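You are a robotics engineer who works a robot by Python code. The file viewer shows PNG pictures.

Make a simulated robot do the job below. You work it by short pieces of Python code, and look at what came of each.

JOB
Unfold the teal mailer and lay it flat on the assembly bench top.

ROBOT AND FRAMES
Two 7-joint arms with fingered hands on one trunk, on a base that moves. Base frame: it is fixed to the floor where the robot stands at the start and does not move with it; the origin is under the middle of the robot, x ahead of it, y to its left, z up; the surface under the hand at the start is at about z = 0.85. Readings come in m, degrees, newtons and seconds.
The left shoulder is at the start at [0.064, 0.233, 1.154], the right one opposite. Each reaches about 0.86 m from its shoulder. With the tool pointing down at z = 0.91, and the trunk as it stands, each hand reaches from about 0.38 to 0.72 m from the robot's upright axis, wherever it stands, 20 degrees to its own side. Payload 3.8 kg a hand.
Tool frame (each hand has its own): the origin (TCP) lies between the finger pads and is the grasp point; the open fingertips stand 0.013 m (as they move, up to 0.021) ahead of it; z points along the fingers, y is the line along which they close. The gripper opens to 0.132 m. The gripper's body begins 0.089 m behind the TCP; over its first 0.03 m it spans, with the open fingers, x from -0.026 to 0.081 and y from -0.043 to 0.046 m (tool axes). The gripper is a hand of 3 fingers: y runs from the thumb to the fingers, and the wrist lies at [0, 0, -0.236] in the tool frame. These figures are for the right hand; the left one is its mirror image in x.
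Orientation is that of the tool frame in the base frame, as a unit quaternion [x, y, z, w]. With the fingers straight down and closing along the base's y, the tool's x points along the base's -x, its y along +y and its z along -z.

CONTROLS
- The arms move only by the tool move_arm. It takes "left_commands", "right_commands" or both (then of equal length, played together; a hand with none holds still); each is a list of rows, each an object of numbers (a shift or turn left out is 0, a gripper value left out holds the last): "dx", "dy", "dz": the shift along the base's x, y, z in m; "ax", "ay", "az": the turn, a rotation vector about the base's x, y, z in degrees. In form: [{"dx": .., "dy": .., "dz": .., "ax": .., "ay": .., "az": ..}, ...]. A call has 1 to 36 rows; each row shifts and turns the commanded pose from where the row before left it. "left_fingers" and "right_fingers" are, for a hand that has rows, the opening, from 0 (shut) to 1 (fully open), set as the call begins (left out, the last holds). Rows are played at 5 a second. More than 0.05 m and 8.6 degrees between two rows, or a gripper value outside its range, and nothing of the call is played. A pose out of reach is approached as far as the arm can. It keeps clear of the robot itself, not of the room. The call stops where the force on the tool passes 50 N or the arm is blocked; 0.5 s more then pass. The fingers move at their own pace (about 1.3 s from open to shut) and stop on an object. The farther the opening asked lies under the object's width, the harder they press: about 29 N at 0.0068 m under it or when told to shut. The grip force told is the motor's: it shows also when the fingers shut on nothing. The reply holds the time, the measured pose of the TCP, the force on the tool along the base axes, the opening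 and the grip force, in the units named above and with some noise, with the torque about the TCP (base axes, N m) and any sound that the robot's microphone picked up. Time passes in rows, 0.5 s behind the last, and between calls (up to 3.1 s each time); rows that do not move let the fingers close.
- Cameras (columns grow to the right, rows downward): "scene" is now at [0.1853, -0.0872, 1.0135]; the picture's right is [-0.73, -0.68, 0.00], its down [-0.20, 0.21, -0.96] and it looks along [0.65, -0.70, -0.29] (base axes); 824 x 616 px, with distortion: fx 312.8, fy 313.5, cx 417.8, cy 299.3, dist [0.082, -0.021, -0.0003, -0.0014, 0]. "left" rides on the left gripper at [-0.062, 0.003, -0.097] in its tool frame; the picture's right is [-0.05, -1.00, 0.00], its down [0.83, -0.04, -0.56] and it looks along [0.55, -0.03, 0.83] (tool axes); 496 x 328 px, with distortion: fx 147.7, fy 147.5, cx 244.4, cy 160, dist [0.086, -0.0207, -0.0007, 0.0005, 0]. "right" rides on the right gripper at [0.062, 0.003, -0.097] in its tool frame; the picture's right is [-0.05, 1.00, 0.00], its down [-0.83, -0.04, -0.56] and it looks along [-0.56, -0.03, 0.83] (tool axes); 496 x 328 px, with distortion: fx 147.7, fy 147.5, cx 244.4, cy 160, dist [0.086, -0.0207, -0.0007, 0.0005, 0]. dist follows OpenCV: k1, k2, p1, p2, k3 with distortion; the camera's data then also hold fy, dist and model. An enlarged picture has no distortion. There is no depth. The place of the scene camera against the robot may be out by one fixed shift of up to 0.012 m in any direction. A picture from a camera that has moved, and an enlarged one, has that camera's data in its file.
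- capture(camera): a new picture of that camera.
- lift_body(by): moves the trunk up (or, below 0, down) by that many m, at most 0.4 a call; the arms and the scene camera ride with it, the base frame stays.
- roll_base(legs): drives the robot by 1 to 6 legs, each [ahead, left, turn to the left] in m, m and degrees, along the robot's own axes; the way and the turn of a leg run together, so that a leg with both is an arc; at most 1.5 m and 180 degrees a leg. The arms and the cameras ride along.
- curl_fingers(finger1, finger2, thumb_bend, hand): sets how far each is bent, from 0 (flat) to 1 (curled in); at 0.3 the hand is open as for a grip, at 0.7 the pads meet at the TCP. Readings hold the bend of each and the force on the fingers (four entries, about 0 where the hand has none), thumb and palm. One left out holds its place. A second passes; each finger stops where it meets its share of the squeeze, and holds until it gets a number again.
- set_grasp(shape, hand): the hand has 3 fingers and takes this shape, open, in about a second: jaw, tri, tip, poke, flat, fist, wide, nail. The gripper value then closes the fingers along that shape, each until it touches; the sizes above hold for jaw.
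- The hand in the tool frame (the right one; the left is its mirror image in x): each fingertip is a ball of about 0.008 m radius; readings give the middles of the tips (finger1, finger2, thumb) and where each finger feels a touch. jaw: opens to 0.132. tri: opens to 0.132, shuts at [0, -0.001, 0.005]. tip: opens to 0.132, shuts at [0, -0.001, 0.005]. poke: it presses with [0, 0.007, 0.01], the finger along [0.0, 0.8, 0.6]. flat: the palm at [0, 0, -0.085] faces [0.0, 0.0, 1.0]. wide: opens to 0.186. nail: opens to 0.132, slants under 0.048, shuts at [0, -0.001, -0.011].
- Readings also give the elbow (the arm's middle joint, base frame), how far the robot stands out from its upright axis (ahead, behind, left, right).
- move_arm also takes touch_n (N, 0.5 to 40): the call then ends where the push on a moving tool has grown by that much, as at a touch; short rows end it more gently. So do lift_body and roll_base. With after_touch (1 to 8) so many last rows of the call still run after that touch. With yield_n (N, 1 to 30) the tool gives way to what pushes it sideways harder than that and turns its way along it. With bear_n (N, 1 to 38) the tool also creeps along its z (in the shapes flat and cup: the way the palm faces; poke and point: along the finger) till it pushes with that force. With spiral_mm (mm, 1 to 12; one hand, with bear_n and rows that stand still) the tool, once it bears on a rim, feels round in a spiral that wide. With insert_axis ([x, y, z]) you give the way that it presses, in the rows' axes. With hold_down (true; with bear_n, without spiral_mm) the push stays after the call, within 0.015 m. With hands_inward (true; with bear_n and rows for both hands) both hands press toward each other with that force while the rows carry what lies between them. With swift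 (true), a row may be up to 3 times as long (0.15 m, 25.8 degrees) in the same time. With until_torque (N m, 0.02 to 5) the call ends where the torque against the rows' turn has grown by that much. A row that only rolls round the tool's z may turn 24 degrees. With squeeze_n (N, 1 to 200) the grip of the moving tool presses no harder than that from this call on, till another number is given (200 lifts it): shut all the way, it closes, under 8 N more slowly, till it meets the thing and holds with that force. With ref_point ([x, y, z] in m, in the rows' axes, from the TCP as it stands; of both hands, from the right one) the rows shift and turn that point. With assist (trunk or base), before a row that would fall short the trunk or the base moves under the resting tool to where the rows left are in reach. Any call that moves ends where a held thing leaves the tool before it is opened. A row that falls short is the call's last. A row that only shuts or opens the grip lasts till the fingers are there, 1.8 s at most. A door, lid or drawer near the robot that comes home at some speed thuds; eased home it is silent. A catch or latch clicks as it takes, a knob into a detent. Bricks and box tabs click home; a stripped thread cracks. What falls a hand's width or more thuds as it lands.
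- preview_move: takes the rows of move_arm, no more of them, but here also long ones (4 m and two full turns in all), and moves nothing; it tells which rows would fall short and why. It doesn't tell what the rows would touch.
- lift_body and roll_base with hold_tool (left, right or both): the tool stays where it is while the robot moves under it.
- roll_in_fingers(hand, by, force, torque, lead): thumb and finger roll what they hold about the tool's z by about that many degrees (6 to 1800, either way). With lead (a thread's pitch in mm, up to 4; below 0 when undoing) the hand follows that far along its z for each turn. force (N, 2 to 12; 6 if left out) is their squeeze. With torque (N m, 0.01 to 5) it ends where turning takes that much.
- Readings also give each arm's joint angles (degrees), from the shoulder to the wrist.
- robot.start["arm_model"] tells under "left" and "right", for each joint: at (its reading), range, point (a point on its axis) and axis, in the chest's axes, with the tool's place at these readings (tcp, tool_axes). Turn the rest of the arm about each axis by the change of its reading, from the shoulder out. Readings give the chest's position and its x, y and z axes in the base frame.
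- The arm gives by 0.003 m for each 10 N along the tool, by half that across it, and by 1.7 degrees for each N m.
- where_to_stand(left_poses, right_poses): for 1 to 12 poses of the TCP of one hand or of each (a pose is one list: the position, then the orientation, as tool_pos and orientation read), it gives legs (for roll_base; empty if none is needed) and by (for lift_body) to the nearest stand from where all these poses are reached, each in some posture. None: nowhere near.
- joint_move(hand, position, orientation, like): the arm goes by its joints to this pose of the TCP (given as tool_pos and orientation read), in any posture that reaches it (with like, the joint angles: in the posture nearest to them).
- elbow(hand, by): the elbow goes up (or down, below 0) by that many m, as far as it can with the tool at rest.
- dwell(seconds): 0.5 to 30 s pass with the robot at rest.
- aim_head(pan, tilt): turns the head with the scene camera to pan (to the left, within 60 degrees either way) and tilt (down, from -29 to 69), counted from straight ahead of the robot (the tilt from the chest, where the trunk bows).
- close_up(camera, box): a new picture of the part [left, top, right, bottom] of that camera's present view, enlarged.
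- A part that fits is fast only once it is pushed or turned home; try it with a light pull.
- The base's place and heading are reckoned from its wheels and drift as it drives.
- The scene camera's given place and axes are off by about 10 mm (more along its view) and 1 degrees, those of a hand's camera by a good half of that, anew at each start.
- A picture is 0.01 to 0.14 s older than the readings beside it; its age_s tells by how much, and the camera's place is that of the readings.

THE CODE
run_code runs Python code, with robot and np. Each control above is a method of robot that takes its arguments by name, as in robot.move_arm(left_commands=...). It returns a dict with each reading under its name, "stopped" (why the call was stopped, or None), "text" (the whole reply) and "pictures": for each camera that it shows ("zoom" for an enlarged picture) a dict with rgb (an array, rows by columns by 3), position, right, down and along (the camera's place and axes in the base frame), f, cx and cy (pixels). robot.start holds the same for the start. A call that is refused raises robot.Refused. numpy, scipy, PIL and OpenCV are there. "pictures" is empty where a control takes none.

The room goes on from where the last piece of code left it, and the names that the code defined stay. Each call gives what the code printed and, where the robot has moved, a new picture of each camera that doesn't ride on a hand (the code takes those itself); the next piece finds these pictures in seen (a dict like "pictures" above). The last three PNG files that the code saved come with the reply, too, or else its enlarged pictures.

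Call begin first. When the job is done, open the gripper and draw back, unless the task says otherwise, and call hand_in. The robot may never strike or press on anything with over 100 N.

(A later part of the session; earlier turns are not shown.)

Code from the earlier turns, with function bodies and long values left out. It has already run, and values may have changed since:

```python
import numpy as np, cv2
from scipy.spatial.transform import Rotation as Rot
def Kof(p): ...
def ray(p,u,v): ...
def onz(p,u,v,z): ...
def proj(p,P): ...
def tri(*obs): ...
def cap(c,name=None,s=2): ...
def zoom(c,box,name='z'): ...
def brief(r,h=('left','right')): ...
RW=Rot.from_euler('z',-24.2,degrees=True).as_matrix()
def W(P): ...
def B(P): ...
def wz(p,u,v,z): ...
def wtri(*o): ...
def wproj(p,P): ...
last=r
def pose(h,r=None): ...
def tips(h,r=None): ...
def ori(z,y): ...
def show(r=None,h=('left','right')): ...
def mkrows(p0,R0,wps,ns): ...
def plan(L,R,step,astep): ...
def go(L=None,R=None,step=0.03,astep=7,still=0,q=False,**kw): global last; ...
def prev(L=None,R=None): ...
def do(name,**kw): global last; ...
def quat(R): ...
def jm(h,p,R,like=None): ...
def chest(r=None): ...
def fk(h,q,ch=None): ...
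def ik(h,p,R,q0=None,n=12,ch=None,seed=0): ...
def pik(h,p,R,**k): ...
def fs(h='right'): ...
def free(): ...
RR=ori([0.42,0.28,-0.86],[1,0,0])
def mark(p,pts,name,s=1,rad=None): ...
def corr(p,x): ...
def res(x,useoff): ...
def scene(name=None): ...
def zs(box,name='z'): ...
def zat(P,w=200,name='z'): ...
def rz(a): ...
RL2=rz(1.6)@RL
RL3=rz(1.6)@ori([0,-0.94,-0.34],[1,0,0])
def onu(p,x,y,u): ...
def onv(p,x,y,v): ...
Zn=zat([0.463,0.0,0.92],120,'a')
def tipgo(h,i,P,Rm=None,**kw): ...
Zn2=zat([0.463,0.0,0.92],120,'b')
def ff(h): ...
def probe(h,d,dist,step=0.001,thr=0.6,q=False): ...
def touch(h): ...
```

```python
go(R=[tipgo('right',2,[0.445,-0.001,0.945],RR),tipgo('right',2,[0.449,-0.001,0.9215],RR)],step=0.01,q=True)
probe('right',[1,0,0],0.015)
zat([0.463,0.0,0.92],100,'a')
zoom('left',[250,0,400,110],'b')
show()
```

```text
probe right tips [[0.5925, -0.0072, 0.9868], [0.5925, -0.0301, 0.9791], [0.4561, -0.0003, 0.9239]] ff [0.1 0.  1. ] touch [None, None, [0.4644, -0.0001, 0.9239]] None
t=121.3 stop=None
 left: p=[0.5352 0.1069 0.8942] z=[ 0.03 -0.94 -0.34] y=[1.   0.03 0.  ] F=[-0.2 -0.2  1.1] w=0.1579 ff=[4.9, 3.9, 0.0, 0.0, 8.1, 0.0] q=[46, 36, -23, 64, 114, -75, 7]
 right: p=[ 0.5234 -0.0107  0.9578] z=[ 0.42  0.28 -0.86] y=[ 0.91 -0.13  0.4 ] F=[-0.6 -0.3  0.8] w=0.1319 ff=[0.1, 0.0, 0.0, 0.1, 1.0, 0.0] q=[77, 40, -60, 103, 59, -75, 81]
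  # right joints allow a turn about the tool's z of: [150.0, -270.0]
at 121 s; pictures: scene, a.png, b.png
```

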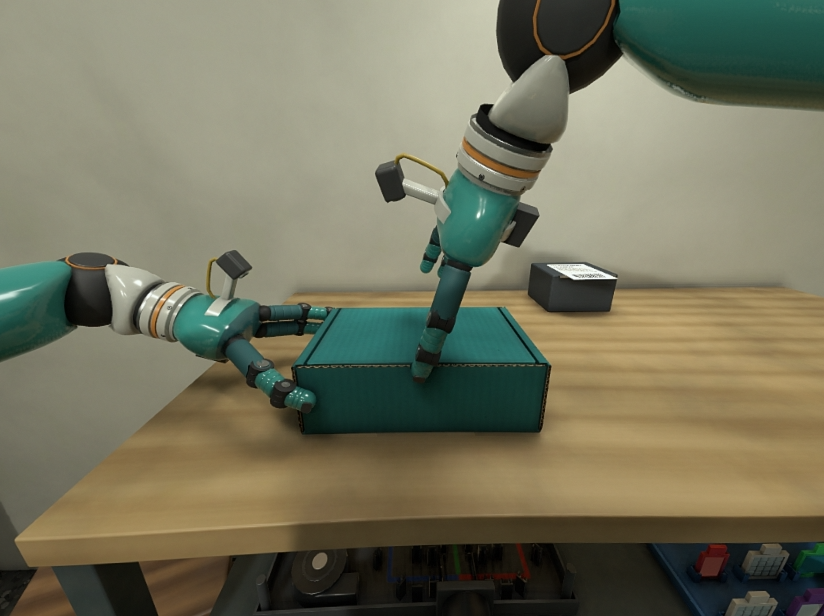

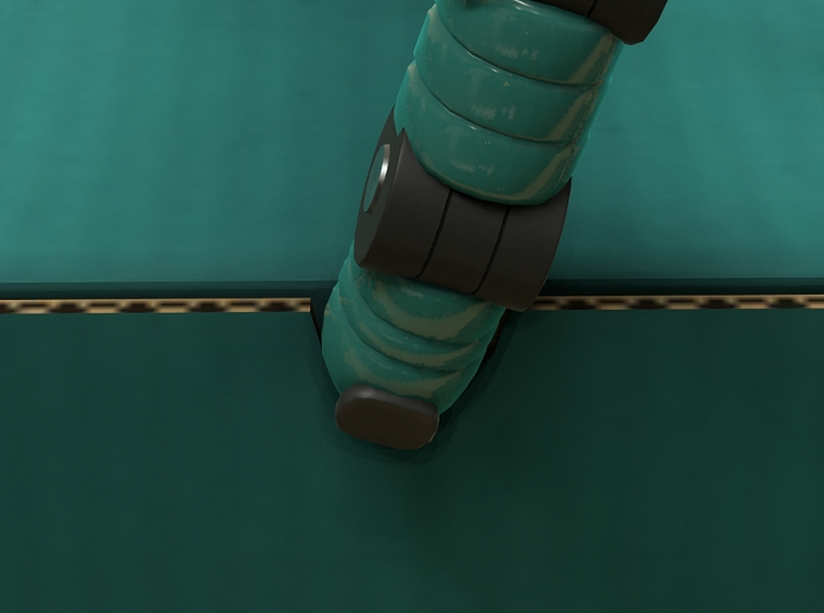

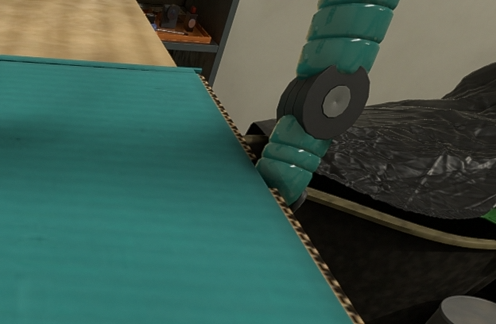

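```python
def rel(h,d,Rm=None,**kw):
    p,R0=pose(h);k='L' if h=='left' else 'R'
    return go(**{k:(p+np.array(d,float),Rm)},**kw)
def st(h): print(h,'tips',tips(h).round(4).tolist(),'ff',ff(h),'F',(np.array(last.get(h+'_mean force',last[h+'_wrist_force']))@RW).round(1),'touch',touch(h),last['stopped'] or '', [l for l in last['text'].split('\n') if 'sound' in l or 'hear' in l])
rel('right',[-0.0015,0,-0.0025],still=3,q=True);st('right')
for i in range(6):
    rel('right',[0.001,0,0],still=2,q=True);st('right')
    if ff('right')[2]>3.5: break
for i in range(3):
    rel('right',[0.0002,0,0.002],still=2,q=True);st('right')
st('left')
zat([0.463,0.0,0.92],160,'a')
```

```text
right tips [[0.5904, -0.0059, 0.9828], [0.5904, -0.0289, 0.975], [0.4555, 0.0015, 0.9198]] ff [0.  0.  0.3] F [-0.1 -0.3  0.2] touch None  []
right tips [[0.5911, -0.006, 0.9824], [0.5911, -0.0289, 0.9746], [0.455, 0.0014, 0.9187]] ff [0.  0.1 0.8] F [-1.   0.1  0.8] touch [None, None, [0.4614, 0.0029, 0.9143]]  []
right tips [[0.5927, -0.0061, 0.9837], [0.5927, -0.029, 0.9759], [0.4566, 0.0012, 0.92]] ff [0.1 0.  1. ] F [-1.  0. -0.] touch [None, None, [0.4624, 0.0025, 0.917]]  []
right tips [[0.5932, -0.0061, 0.9839], [0.5932, -0.0291, 0.9761], [0.457, 0.0012, 0.9202]] ff [0.  0.  1.7] F [-1.4  0.1  0.4] touch [None, None, [0.4632, 0.0027, 0.9172]]  []
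right tips [[0.5948, -0.007, 0.9851], [0.5948, -0.03, 0.9774], [0.4598, 0.0011, 0.9213]] ff [0.1 0.1 1.8] F [-1.2 -0.5  0.3] touch [None, None, [0.4649, 0.0026, 0.9187]]  []
right tips [[0.5952, -0.0056, 0.9849], [0.5953, -0.0285, 0.9771], [0.4603, 0.0018, 0.9219]] ff [0.1 0.  2.1] F [-2.1 -0.9  0.8] touch [None, None, [0.4663, 0.0017, 0.9203]]  []
right tips [[0.5962, -0.0072, 0.9835], [0.5963, -0.0302, 0.9758], [0.4616, 0.0, 0.9211]] ff [0.  0.  2.7] F [-2.5 -0.2  0.1] touch [None, None, [0.4674, 0.0014, 0.9191]]  []
right tips [[0.5968, -0.0055, 0.9849], [0.597, -0.0285, 0.9772], [0.4597, -0.0, 0.9228]] ff [0.  0.  2.8] F [-2.5 -0.8 -0.7] touch [None, None, [0.4674, 0.0018, 0.9214]]  []
right tips [[0.5959, -0.0059, 0.9879], [0.596, -0.0289, 0.9801], [0.4613, 0.0, 0.9252]] ff [0.1 0.1 2.4] F [-2.5 -0.8 -0.8] touch [None, None, [0.4686, 0.0005, 0.9253]]  []
right tips [[0.5963, -0.0064, 0.9896], [0.5965, -0.0294, 0.9818], [0.4617, -0.0004, 0.9269]] ff [0.  0.1 2.3] F [-2.4 -0.8 -0.6] touch [None, None, [0.4685, 0.0008, 0.9257]]  []
left tips [[0.6207, 0.1072, 0.9076], [0.6182, 0.1139, 0.8841], [0.453, 0.1046, 0.8952]] ff [4.5 4.3 6. ] F [2.4 0.9 0.2] touch [[0.6123, 0.1187, 0.9114], [0.6116, 0.1179, 0.8869], [0.4615, 0.1142, 0.8991]]  []
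at 130 s; pictures: scene, a.png
```

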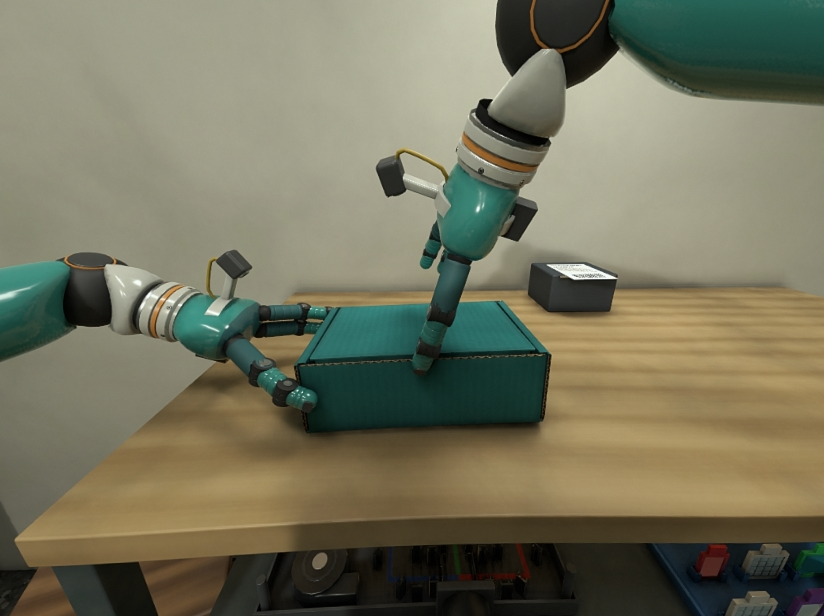

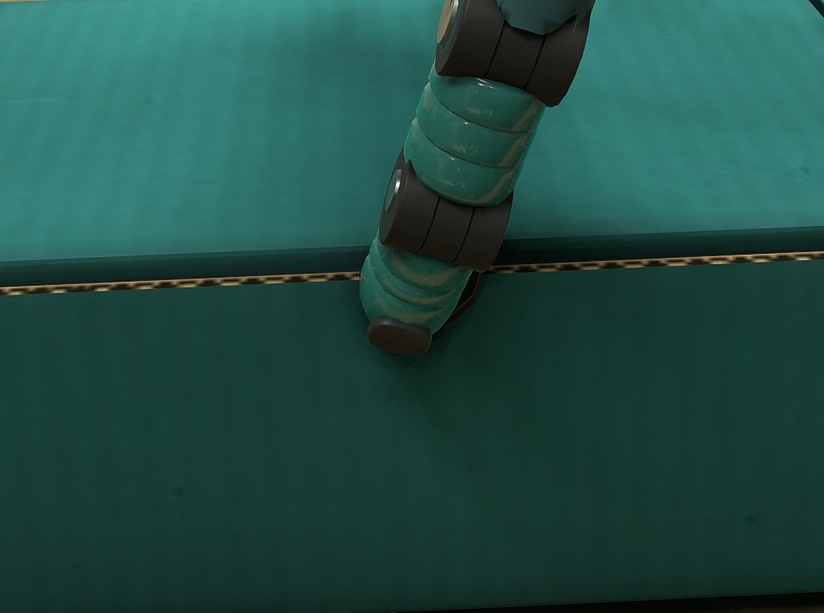

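```python
for i in range(5):
    rel('right',[0.0003,0,0.0025],still=1,q=True);st('right')
st('left')
zat([0.463,0.0,0.90],330,'a');cap('left','b')
```

```text
right tips [[0.5974, -0.0055, 0.9918], [0.5974, -0.0285, 0.9841], [0.4627, 0.0011, 0.9292]] ff [0.1 0.  2.5] F [-2.  -0.8 -1. ] touch [None, None, [0.4691, 0.0017, 0.9294]]  []
right tips [[0.5966, -0.0054, 0.9961], [0.5967, -0.0283, 0.9884], [0.46, 0.0021, 0.9331]] ff [0.1 0.1 2.2] F [-2.1 -0.3 -1. ] touch [None, None, [0.4679, 0.0019, 0.9334]]  []
right tips [[0.599, -0.0058, 0.9969], [0.599, -0.0287, 0.9892], [0.4624, 0.0017, 0.9339]] ff [0.1 0.  2.4] F [-2.6 -0.2 -2.3] touch [None, None, [0.4701, 0.0012, 0.9342]]  []
right tips [[0.5992, -0.0054, 0.9994], [0.5992, -0.0284, 0.9917], [0.4637, 0.0015, 0.9372]] ff [0.1 0.1 2.7] F [-3.1 -0.3 -2.2] touch [None, None, [0.4708, 0.0018, 0.9355]]  []
right tips [[0.5978, -0.0059, 1.0013], [0.5979, -0.0288, 0.9935], [0.4623, 0.0011, 0.9392]] ff [0.  0.  2.4] F [-2.6 -0.6 -2.3] touch [None, None, [0.4701, 0.001, 0.9382]]  []
left tips [[0.6208, 0.1065, 0.907], [0.6189, 0.1125, 0.884], [0.4536, 0.1025, 0.8967]] ff [5.1 3.6 5.5] F [2.3 0.4 0.6] touch [[0.612, 0.1181, 0.912], [0.6115, 0.117, 0.8864], [0.4616, 0.1117, 0.8993]]  []
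at 134 s; pictures: scene, a.png, b.png
```

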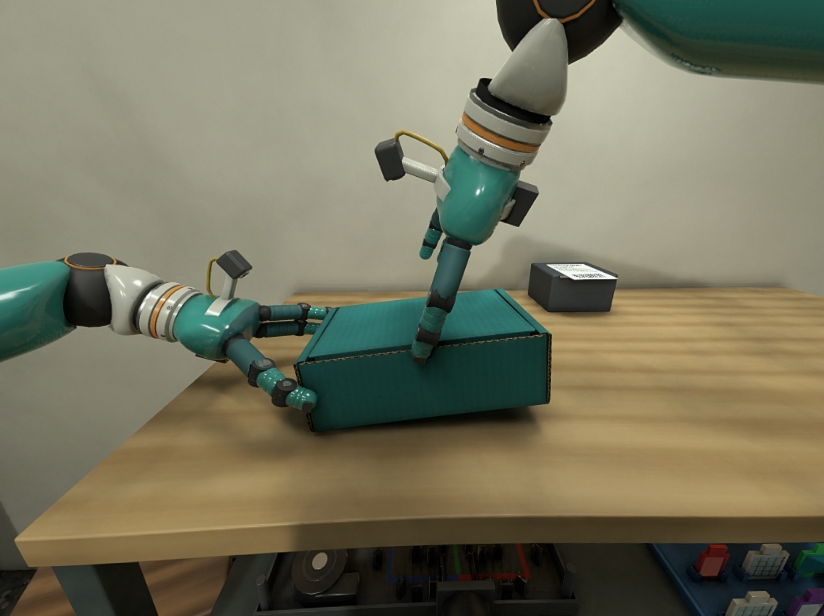

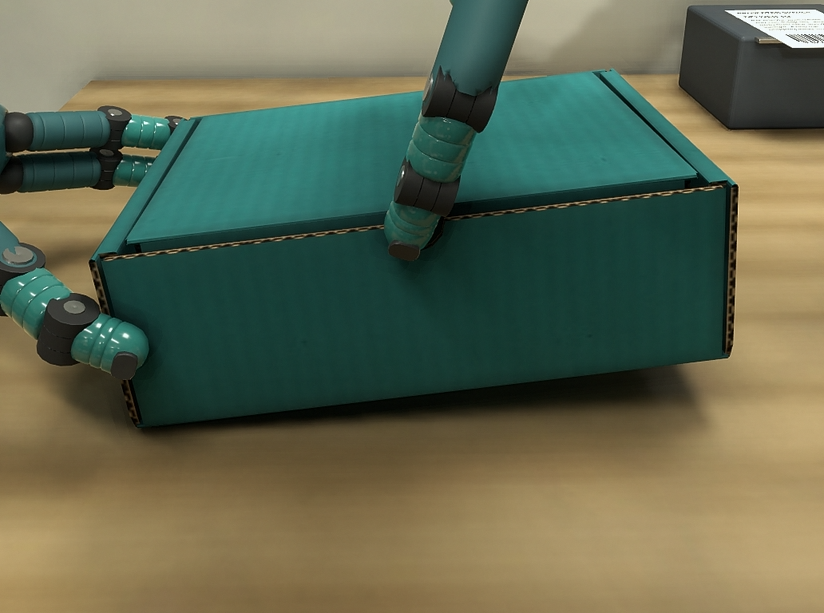

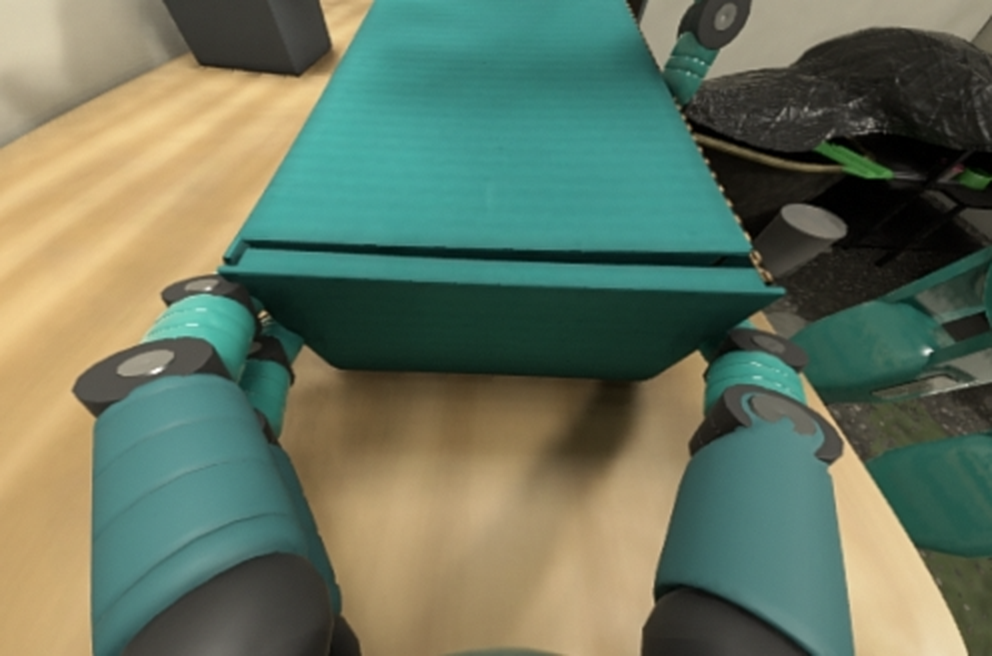

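```python
rel('right',[-0.001,0,-0.010],step=0.002,q=True);st('right')
rel('right',[-0.015,0,0],step=0.003,q=True);st('right')
go(L=(None,None),left_fingers=1.0,still=4,q=True);st('left')
Zq=zat([0.463,0.0,0.90],330,'a');Lq=cap('left','b')
```

```text
right tips [[0.5973, -0.0075, 0.9913], [0.5974, -0.0304, 0.9836], [0.4628, -0.0002, 0.9279]] ff [0.1 0.  3.1] F [-3.1 -0.9  0. ] touch [None, None, [0.469, 0.0002, 0.9292]]  []
right tips [[0.5827, -0.0074, 0.9935], [0.5827, -0.0303, 0.9858], [0.447, -0.0011, 0.9309]] ff [0.1 0.  0. ] F [ 0.7 -0.7  0.1] touch None  []
left tips [[0.6369, 0.1172, 0.9101], [0.6367, 0.1255, 0.8889], [0.4326, 0.1169, 0.9001]] ff [0. 0. 0.] F [ 0.2  0.1 -0.3] touch None  []
at 139 s; pictures: scene, a.png, b.png
```

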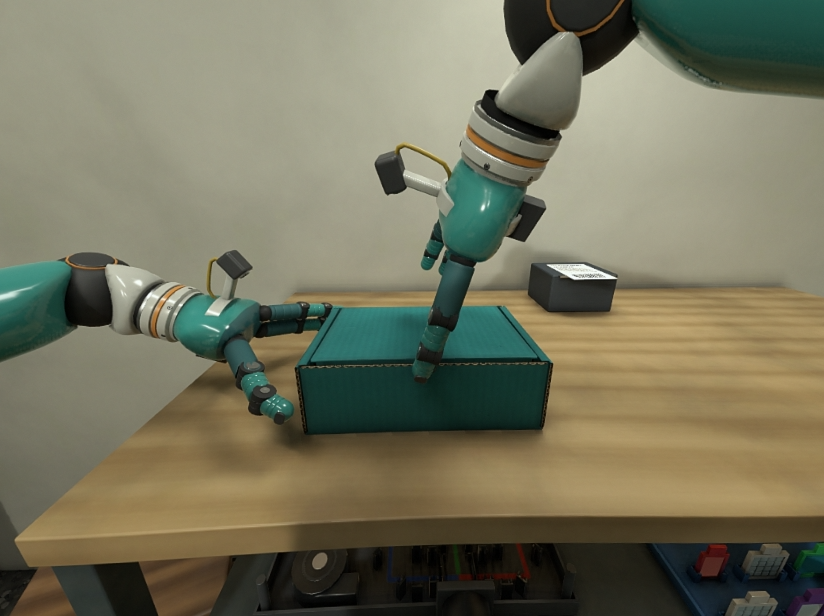

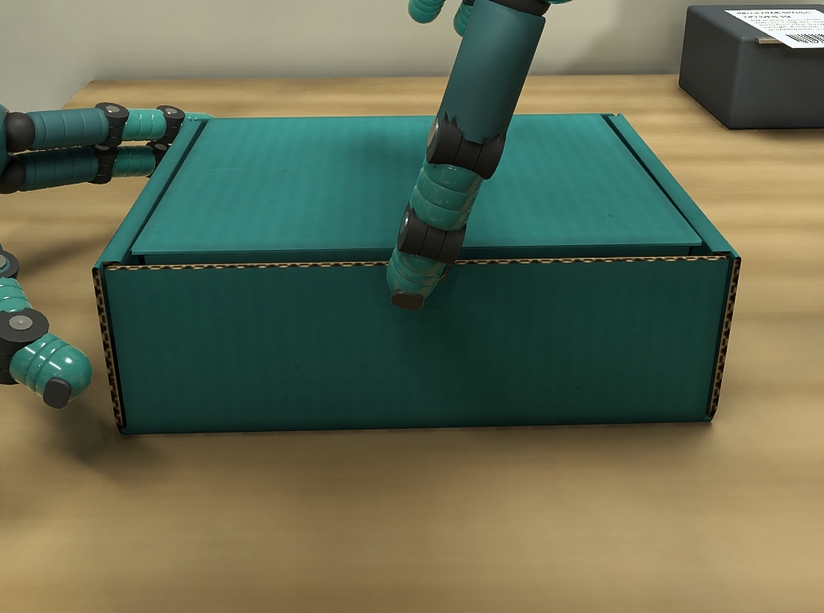

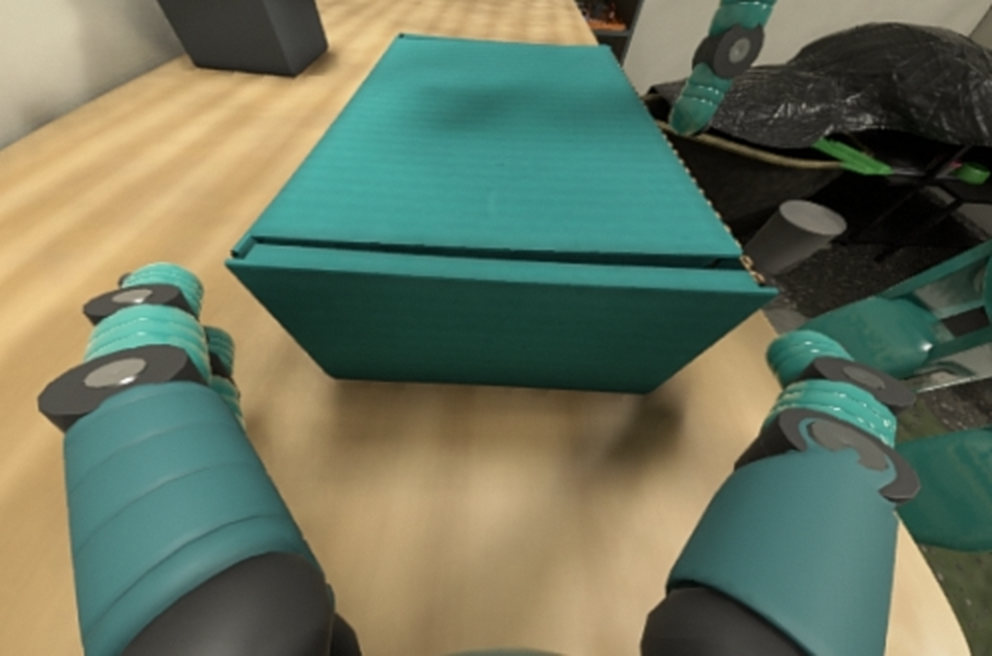

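```python
go(L=([0.54,0.15,0.92],None),R=[([0.515,-0.01,1.0],None),([0.55,-0.07,1.02],None)],step=0.02)
do('roll_base',legs=[[0.07,0,0]],hold_tool='both');show();print(last['robot x, y, heading'],W([*last['robot x, y, heading'][:2],0]),last['stands out'])
do('aim_head',pan=0,tilt=25)
def rv(a): return Rot.from_euler('y',a,degrees=True).as_matrix()
def ru(a): return Rot.from_euler('x',a,degrees=True).as_matrix()
RP=rz(1.6)@rv(4)@ori([0,0.42,-0.9],[1,0,0]);print(RP)
pik('right',[0.537,0,0.918],RP,q0=last['right_joint angles'],n=4)
pik('right',[0.548,0,0.95],rv(25)@RP,q0=last['right_joint angles'],n=4)
```

```text
t=141.0 stop=None
 left: p=[0.5406 0.1494 0.9215] z=[ 0.03 -0.94 -0.34] y=[1.   0.03 0.  ] F=[-0.8 -0.2 -0.2] w=0.1856 ff=[0.1, 0.0, 0.0, 0.0, 0.0, 0.0] q=[47, 40, -20, 63, 116, -80, 7]
 right: p=[ 0.5502 -0.0696  1.0191] z=[ 0.42  0.28 -0.86] y=[ 0.91 -0.13  0.4 ] F=[ 0.6 -0.6  0. ] w=0.1316 ff=[0.0, 0.0, 0.0, 0.0, 0.0, 0.0] q=[79, 49, -54, 102, 69, -77, 71]
  # left joints allow a turn about the tool's z of: [180.0, -180.0]
  # right joints allow a turn about the tool's z of: [130.0, -250.0]
t=142.9 stop=None
 left: p=[0.5416 0.1496 0.9214] z=[ 0.02 -0.94 -0.34] y=[1.   0.02 0.  ] F=[-0.4 -0.9  0.1] w=0.1856 ff=[0.0, 0.0, 0.0, 0.0, 0.0, 0.0] q=[34, 46, -19, 85, 118, -73, 14]
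 right: p=[ 0.55   -0.0676  1.0194] z=[ 0.42  0.28 -0.86] y=[ 0.91 -0.13  0.4 ] F=[0.  0.9 0.9] w=0.1316 ff=[0.1, 0.0, 0.0, 0.0, 0.1, 0.0] q=[77, 53, -53, 118, 68, -81, 83]
[-0.0425, -0.2656, -24.1] [ 0.0676 -0.0024  0.    ] [0.584, 0.28, 0.525, 0.482]
[[ 0.0042  0.9972 -0.075 ]
 [ 0.9067  0.0279  0.421 ]
 [ 0.4219 -0.0698 -0.904 ]]
   right 51 [85, 43, -75, 90, -78, 64, -121] elbow [ 0.4  -0.35  1.17]
   right 47 [81, 41, -69, 89, 98, -68, 60] elbow [ 0.4  -0.35  1.14]
   right 28 [91, 30, -78, 55, -51, 87, -135] elbow [ 0.42 -0.28  1.17]
   right 24 [86, 29, -67, 55, 119, -91, 48] elbow [ 0.42 -0.28  1.15]
at 144 s; pictures: scene
```

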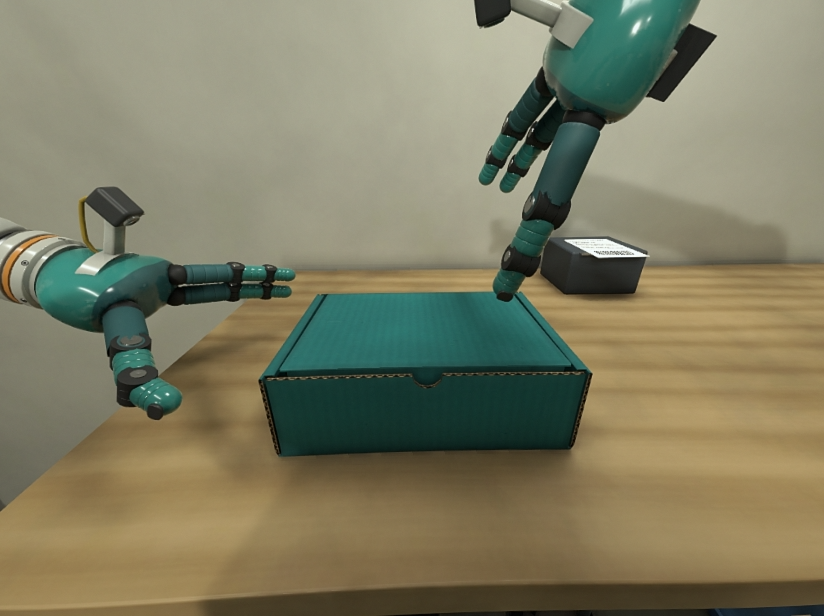

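```python
do('set_grasp',hand='right',shape='wide')
go(L=[([0.5365,0.125,0.898],None),([0.5365,0.100,0.893],None)],step=0.008,touch_n=4,still=2)
go(L=(None,None),left_fingers=0.55,squeeze_n=18,still=6,q=True);st('left')
Zq=zat([0.50,0.0,0.90],380,'a')
```

```text
t=147.8 stop=None
 left: p=[0.5369 0.101  0.8922] z=[ 0.02 -0.94 -0.34] y=[1.   0.02 0.  ] F=[-0.1  0.4  0.6] w=0.1856 ff=[0.1, 0.0, 0.0, 0.0, 0.1, 0.1] q=[34, 41, -23, 86, 113, -68, 14]
  # left joints allow a turn about the tool's z of: [190.0, -180.0]
left tips [[0.6219, 0.0999, 0.9036], [0.6203, 0.1083, 0.8807], [0.4546, 0.0996, 0.8915]] ff [ 9.7  7.9 18.5] F [-0.4  0.4  0.2] touch [[0.6143, 0.1109, 0.9072], [0.6119, 0.1121, 0.8835], [0.463, 0.112, 0.8965]]  []
at 150 s; pictures: scene, a.png
```

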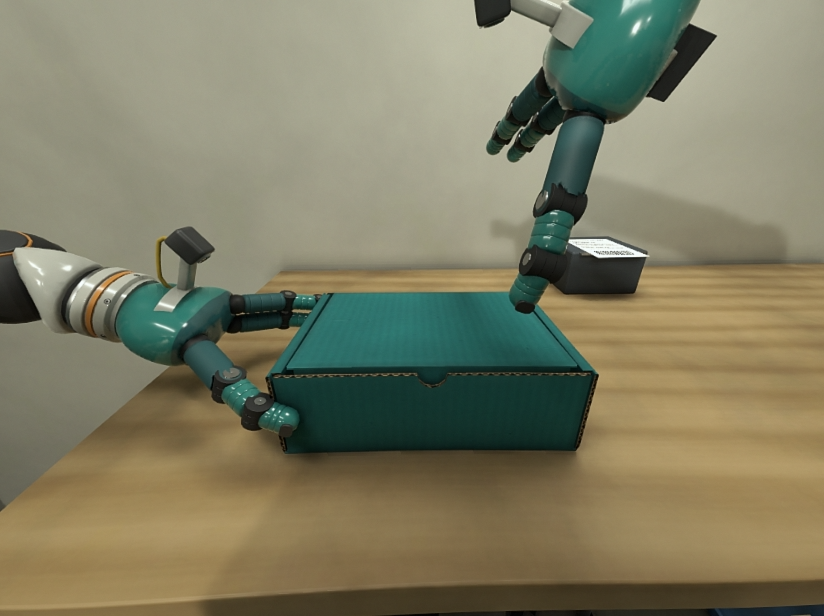

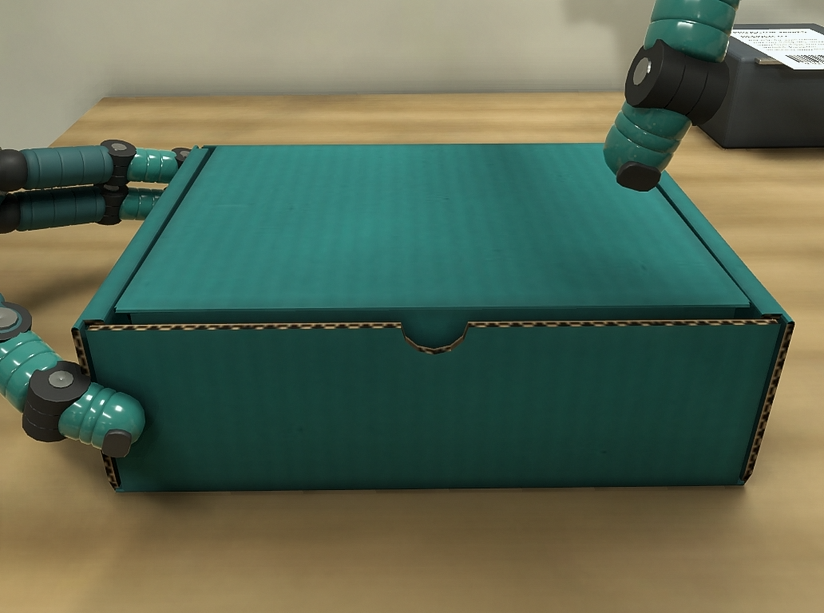

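```python
print('bot',wz(Zq,117,492,.85),wz(Zq,745,485,.85))
for n,uv in dict(FL=(75,328),FR=(794,322),BL=(196,147),nl=(401,328),nr=(469,327)).items(): print(n,wz(Zq,*uv,.9225))
RP=rz(0.7)@rv(4)@ori([0,0.42,-0.9],[1,0,0])
go(R=[([0.539,-0.025,0.97],RP)],step=0.015)
go(R=(None,None),right_fingers=0.92,still=3,q=True);print(last['right_fingertips']);st('right')
```

```text
bot [0.4619 0.1089 0.85  ] [ 0.4635 -0.1221  0.85  ]
FL [0.464  0.111  0.9225]
FR [ 0.4656 -0.1244  0.9225]
BL [0.6117 0.1106 0.9225]
nl [0.4633 0.0049 0.9225]
nr [ 0.4637 -0.0172  0.9225]
t=151.7 stop=None
 right: p=[ 0.5386 -0.0259  0.9699] z=[-0.07  0.42 -0.9 ] y=[ 1.    0.02 -0.07] F=[-0.2  0.1  0.1] w=0.1856 ff=[0.0, 0.0, 0.0, 0.0, 0.1, 0.0] q=[75, 42, -52, 93, 93, -82, 62]
  # right joints allow a turn about the tool's z of: [110.0, -230.0]
[[0.0117, 0.0929, -0.007], [-0.0123, 0.0938, -0.0084], [0.0006, -0.0938, -0.0098]]
right tips [[0.6321, -0.017, 0.9752], [0.6328, -0.0393, 0.9663], [0.4459, -0.031, 0.9852]] ff [0. 0. 0.] F [ 0.1 -0.1 -0.1] touch None  []
at 153 s; pictures: scene
```

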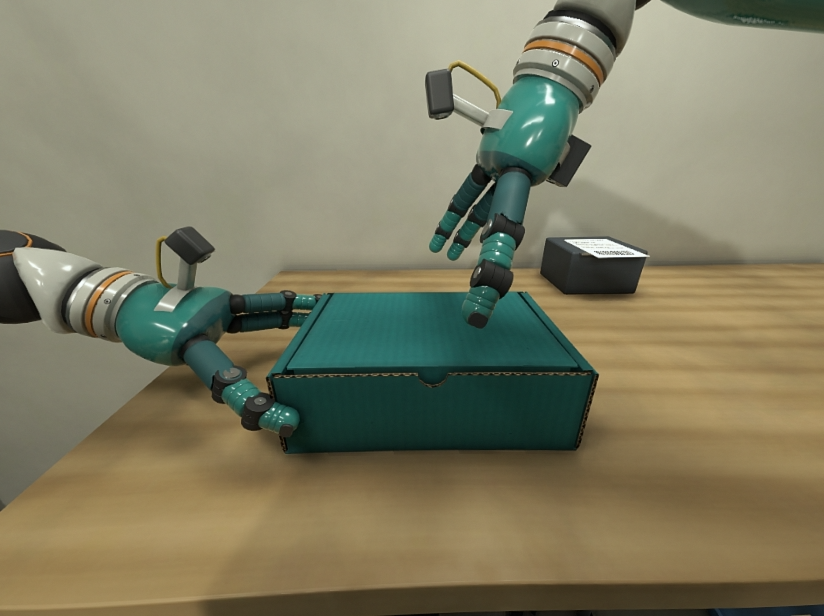

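```python
go(R=[([0.538,-0.0055,0.935],RP),([0.538,-0.0055,0.917],RP)],step=0.006,touch_n=4,still=2);st('right')
go(R=(None,None),right_fingers=0.84,squeeze_n=6,still=3,q=True);print(last['right_fingertips']);st('right')
Zq=zat([0.463,0.0,0.92],120,'a');mark(Zq,[tips('right')[2]],'a',rad=0.008)
cap('left','b')
```

```text
t=156.1 stop=None
 right: p=[ 0.5386 -0.0058  0.9182] z=[-0.07  0.42 -0.9 ] y=[ 1.    0.01 -0.07] F=[0.5 0.6 0.9] w=0.1708 ff=[0.0, 0.1, 0.0, 0.1, 0.0, 0.1] q=[72, 38, -55, 90, 88, -78, 61]
  # right joints allow a turn about the tool's z of: [110.0, -230.0]
right tips [[0.632, 0.0025, 0.9226], [0.6324, -0.0198, 0.9136], [0.4458, -0.0102, 0.9343]] ff [0.  0.1 0. ] F [ 0.3 -0.7  0.4] touch None  []
[[0.012, 0.0857, -0.0022], [-0.0126, 0.0871, -0.0035], [0.0003, -0.0879, -0.0029]]
right tips [[0.6245, 0.0044, 0.9193], [0.6253, -0.0184, 0.91], [0.4511, -0.0073, 0.9277]] ff [0.  0.6 0. ] F [ 0.6 -0.3  0.5] touch [None, [0.6142, -0.0272, 0.9251], None]  []
at 158 s; pictures: scene, a.png, b.png
```

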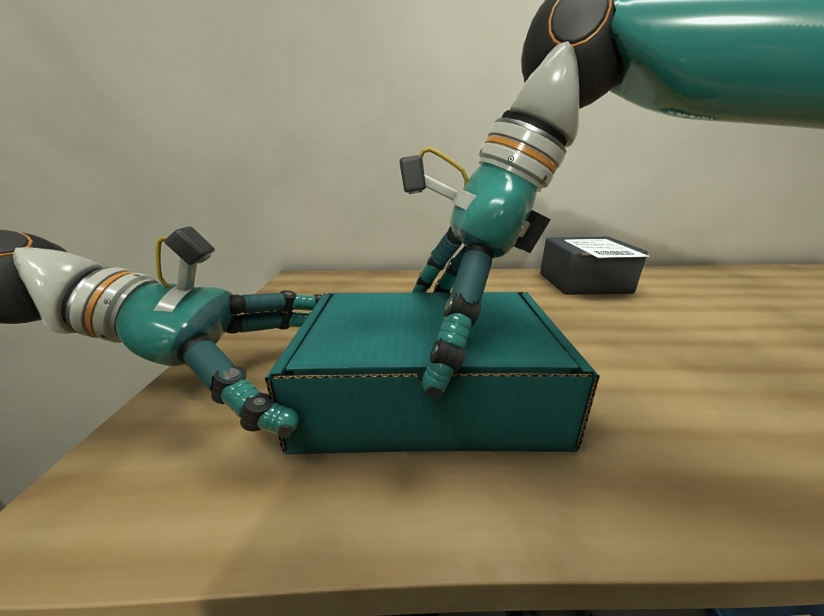

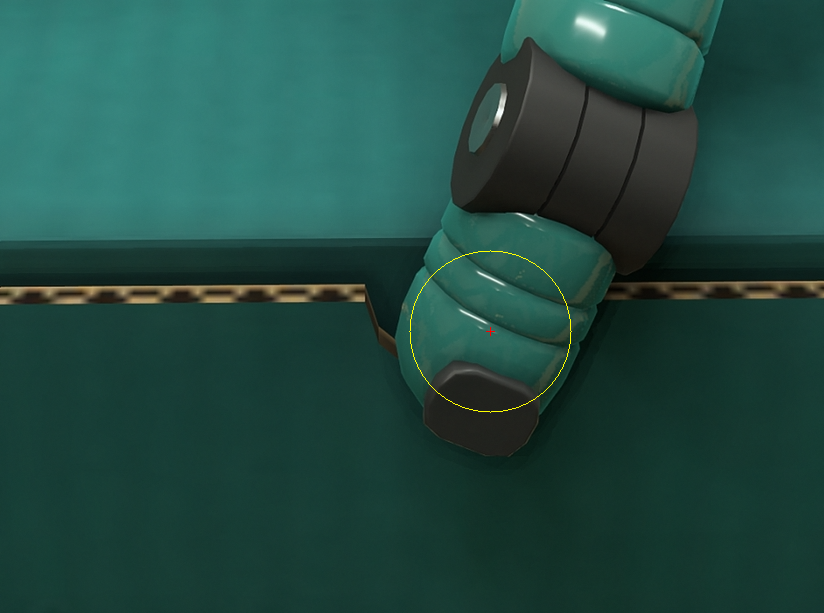

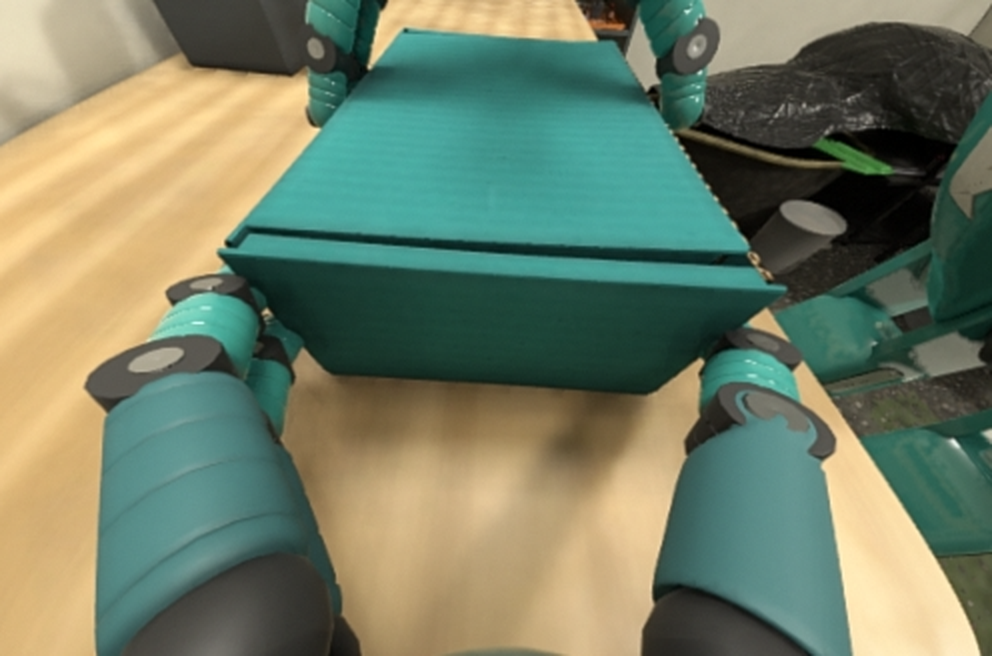

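```python
rel('right',[0.002,0.0003,-0.0015],still=2,q=True);st('right')
go(R=(None,None),right_fingers=0.6,squeeze_n=6,still=8,q=True);print(last['right_fingertips'],last['right_grip_force']);st('right');st('left')
Zq=zat([0.463,0.0,0.92],120,'a');mark(Zq,[tips('right')[2]],'a',rad=0.008)
cap('left','b')
```

```text
right tips [[0.6259, 0.0045, 0.9165], [0.625, -0.0182, 0.9065], [0.4525, -0.0075, 0.9249]] ff [0.1 0.7 0.1] F [ 0.5 -0.5  0.3] touch [None, [0.6145, -0.0257, 0.9244], None]  []
[[0.0122, 0.082, 0.0], [-0.0121, 0.0849, -0.0017], [0.0, -0.0813, -0.0003]] 5.8
right tips [[0.6222, 0.0056, 0.9153], [0.6246, -0.0172, 0.9063], [0.4591, -0.0066, 0.9223]] ff [2.5 3.2 4.5] F [ 0.7 -0.1  1.7] touch [[0.6142, 0.0011, 0.9229], [0.6141, -0.0255, 0.9232], [0.467, -0.0091, 0.9257]]  []
left tips [[0.6208, 0.1008, 0.9039], [0.6186, 0.1082, 0.882], [0.4537, 0.1001, 0.8925]] ff [ 9.6  8.7 19.2] F [-0.3  0.2  0.3] touch [[0.6125, 0.1104, 0.9072], [0.6125, 0.1118, 0.8844], [0.4611, 0.1108, 0.8968]]  []
at 161 s; pictures: scene, a.png, b.png
```

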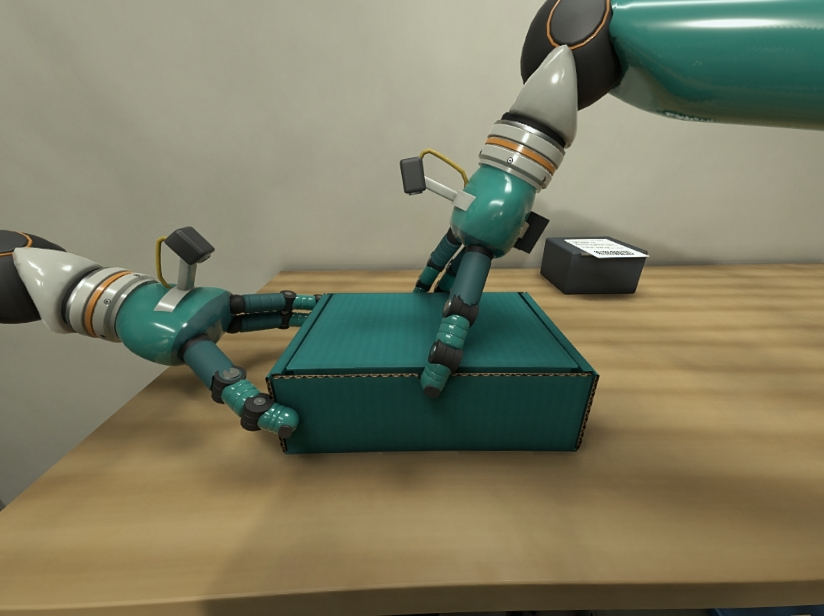

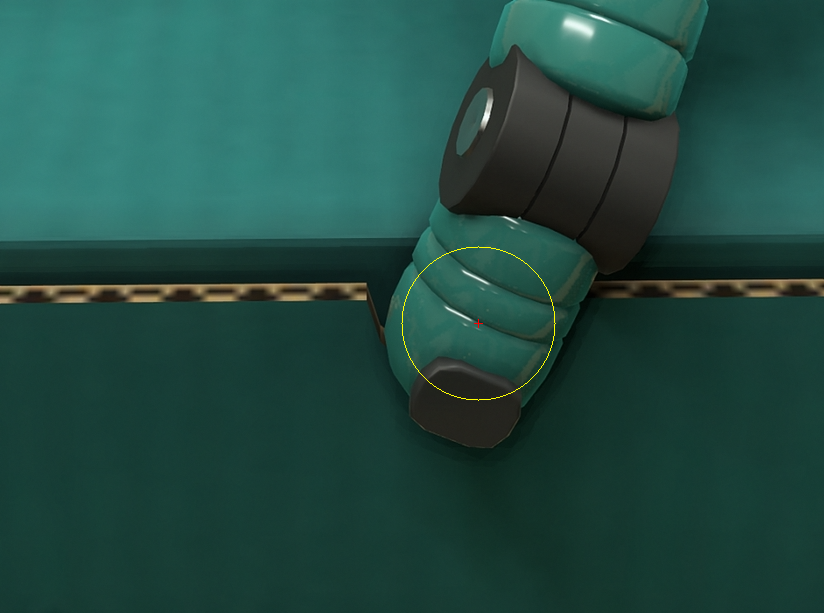

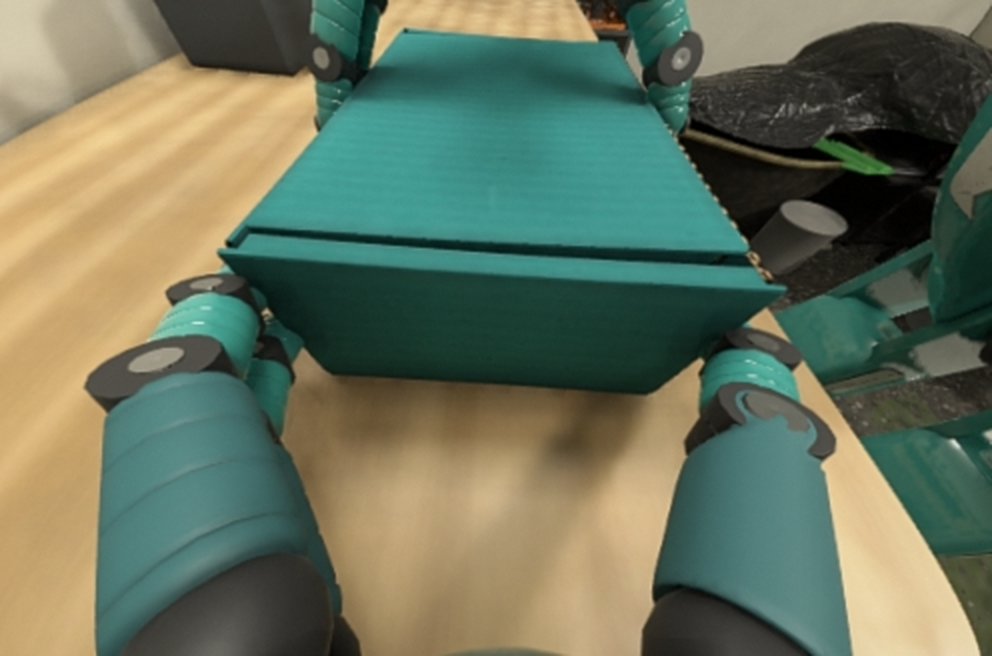

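```python
def arc(h,piv,axis,ang,n=None,p0=None,R0=None,turn=1.0):
    if p0 is None: p0,R0=pose(h)
    axis=np.array(axis,float);axis/=np.linalg.norm(axis);piv=np.array(piv,float)
    n=n or max(1,int(np.ceil(abs(ang)/3)))
    out=[]
    for i in range(1,n+1):
        Q=Rot.from_rotvec(axis*np.radians(ang*i/n)).as_matrix();Q2=Rot.from_rotvec(axis*np.radians(turn*ang*i/n)).as_matrix()
        out.append((piv+Q@(p0-piv),Q2@R0))
    return out
def mom(h): return (np.array(last[h+'_moment'])@RW).round(2)
go(R=(None,None),right_fingers=0.6,squeeze_n=9,still=2,q=True);st('right')
P0,R0_=pose('right');AXv=rz(0.5)@np.array([0,1,0]);PIV=[0.6135,-0.01,0.9235]
for a in (1.5,3,4.5,6):
    go(R=arc('right',PIV,AXv,a,1,P0,R0_),still=2,q=True);st('right');print('  M',mom('right'),'L',mom('left'),ff('left'))
zat([0.50,0.0,0.90],380,'a');cap('left','b')
```

```text
right tips [[0.6221, 0.0051, 0.9156], [0.6231, -0.017, 0.9059], [0.4592, -0.0069, 0.9226]] ff [4.  4.2 7. ] F [ 0.2 -0.5  2.1] touch [[0.6138, 0.0003, 0.9233], [0.6139, -0.0263, 0.9236], [0.4665, -0.0093, 0.925]]  []
right tips [[0.6229, 0.005, 0.9159], [0.6255, -0.0168, 0.9064], [0.4602, -0.007, 0.9256]] ff [4.3 4.2 6.9] F [ 0.3 -0.7  0.9] touch [[0.6161, 0.0005, 0.9246], [0.6163, -0.0259, 0.9244], [0.4677, -0.0089, 0.9278]]  []
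  M [-0.01 -0.23  0.06] L [-0.02  0.05 -0.03] [ 9.8  8.7 19.1]
right tips [[0.6205, 0.0039, 0.9155], [0.6223, -0.0184, 0.9067], [0.4583, -0.0074, 0.9296]] ff [4.8 4.6 6.3] F [ 1.5 -1.   0.7] touch [[0.6136, -0.0009, 0.9238], [0.6132, -0.0278, 0.9246], [0.466, -0.0093, 0.9335]]  []
  M [-0.05 -0.28 -0.03] L [-0.03 -0.03 -0.07] [ 9.6  8.5 19.5]
right tips [[0.6199, 0.0054, 0.9139], [0.6222, -0.0172, 0.9053], [0.4594, -0.0055, 0.9329]] ff [3.8 3.3 6.2] F [-0.5 -2.   2.2] touch [[0.6135, 0.0, 0.9246], [0.6131, -0.0258, 0.9247], [0.4666, -0.0066, 0.9322]]  []
  M [ 0.01 -0.36 -0.06] L [ 0.02  0.05 -0.05] [ 9.9  8.7 19.1]
right tips [[0.6197, 0.0084, 0.9133], [0.6214, -0.0144, 0.9049], [0.4636, -0.0044, 0.9392]] ff [3.9 2.5 4.7] F [ 0.4 -2.6  3.4] touch [[0.6139, 0.0039, 0.9232], [0.6137, -0.0246, 0.9248], [0.4676, -0.0037, 0.9337]]  []
  M [-0.05 -0.14 -0.12] L [-0.01 -0.03  0.  ] [ 9.5  8.8 19.1]
at 164 s; pictures: scene, a.png, b.png
```

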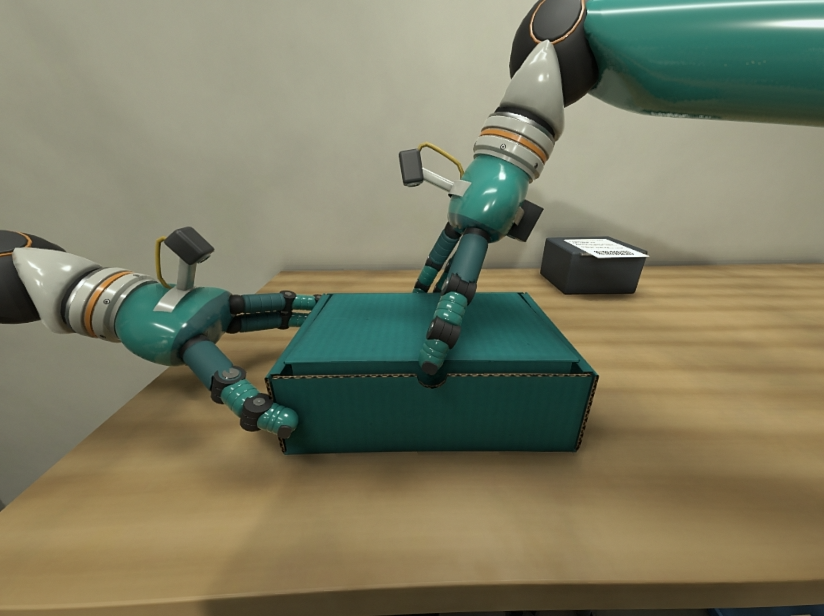

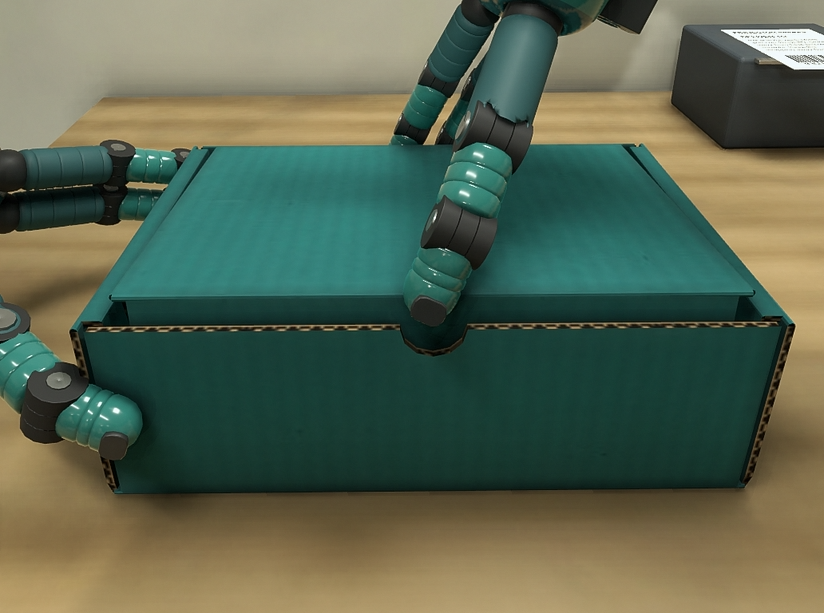

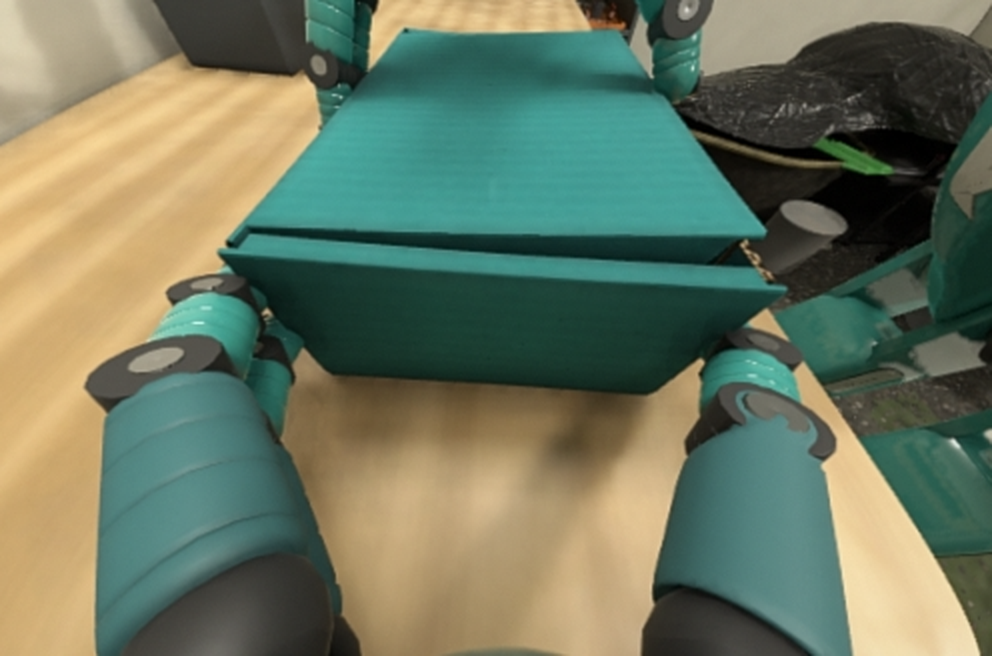

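```python
go(R=(None,None),right_fingers=0.97,still=3,q=True);st('right')
rel('right',[0,-0.01,0.05],step=0.015,q=True)
do('set_grasp',hand='right',shape='jaw')
RR2=ori([0.5,0.22,-0.84],[1,0,0])
go(R=[tipgo('right',2,[0.44,-0.007,0.975],RR2),tipgo('right',2,[0.448,-0.007,0.9235],RR2)],step=0.012,astep=5,still=2);st('right')
rel('left',[0,0,-0.002],still=3,q=True);st('left')
probe('right',[1,0,0],0.015)
zat([0.463,0.0,0.92],160,'a');cap('left','b')
```

```text
right tips [[0.6408, 0.0031, 0.9212], [0.6389, -0.0181, 0.9103], [0.4462, -0.0108, 0.9557]] ff [0.  0.  0.1] F [ 0.3 -0.   0.2] touch None  []
t=171.9 stop=None
 right: p=[ 0.5143 -0.0204  0.9633] z=[ 0.5   0.21 -0.84] y=[ 0.87 -0.13  0.48] F=[-0.5 -0.6 -0.4] w=0.1321 ff=[0.0, 0.1, 0.1, 0.0, 0.0, 0.0] q=[78, 43, -64, 124, 51, -85, 98]
  # right joints allow a turn about the tool's z of: [110.0, -350.0]
right tips [[0.5811, -0.0179, 0.9976], [0.5813, -0.0412, 0.9925], [0.4514, -0.0089, 0.923]] ff [0.  0.1 0. ] F [ 0.2 -0.2  0.5] touch None  []
left tips [[0.6197, 0.0997, 0.9041], [0.6174, 0.107, 0.8822], [0.4526, 0.099, 0.8925]] ff [ 9.4  8.4 18.2] F [-0.1  0.3  3.7] touch [[0.6111, 0.109, 0.9079], [0.611, 0.1102, 0.8834], [0.4609, 0.1096, 0.8964]]  []
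probe right tips [[0.5895, -0.0188, 0.9984], [0.5899, -0.0421, 0.9933], [0.4591, -0.0112, 0.9243]] ff [0.  0.1 1.2] touch [None, None, [0.4652, -0.0143, 0.9228]] None
at 177 s; pictures: scene, a.png, b.png
```

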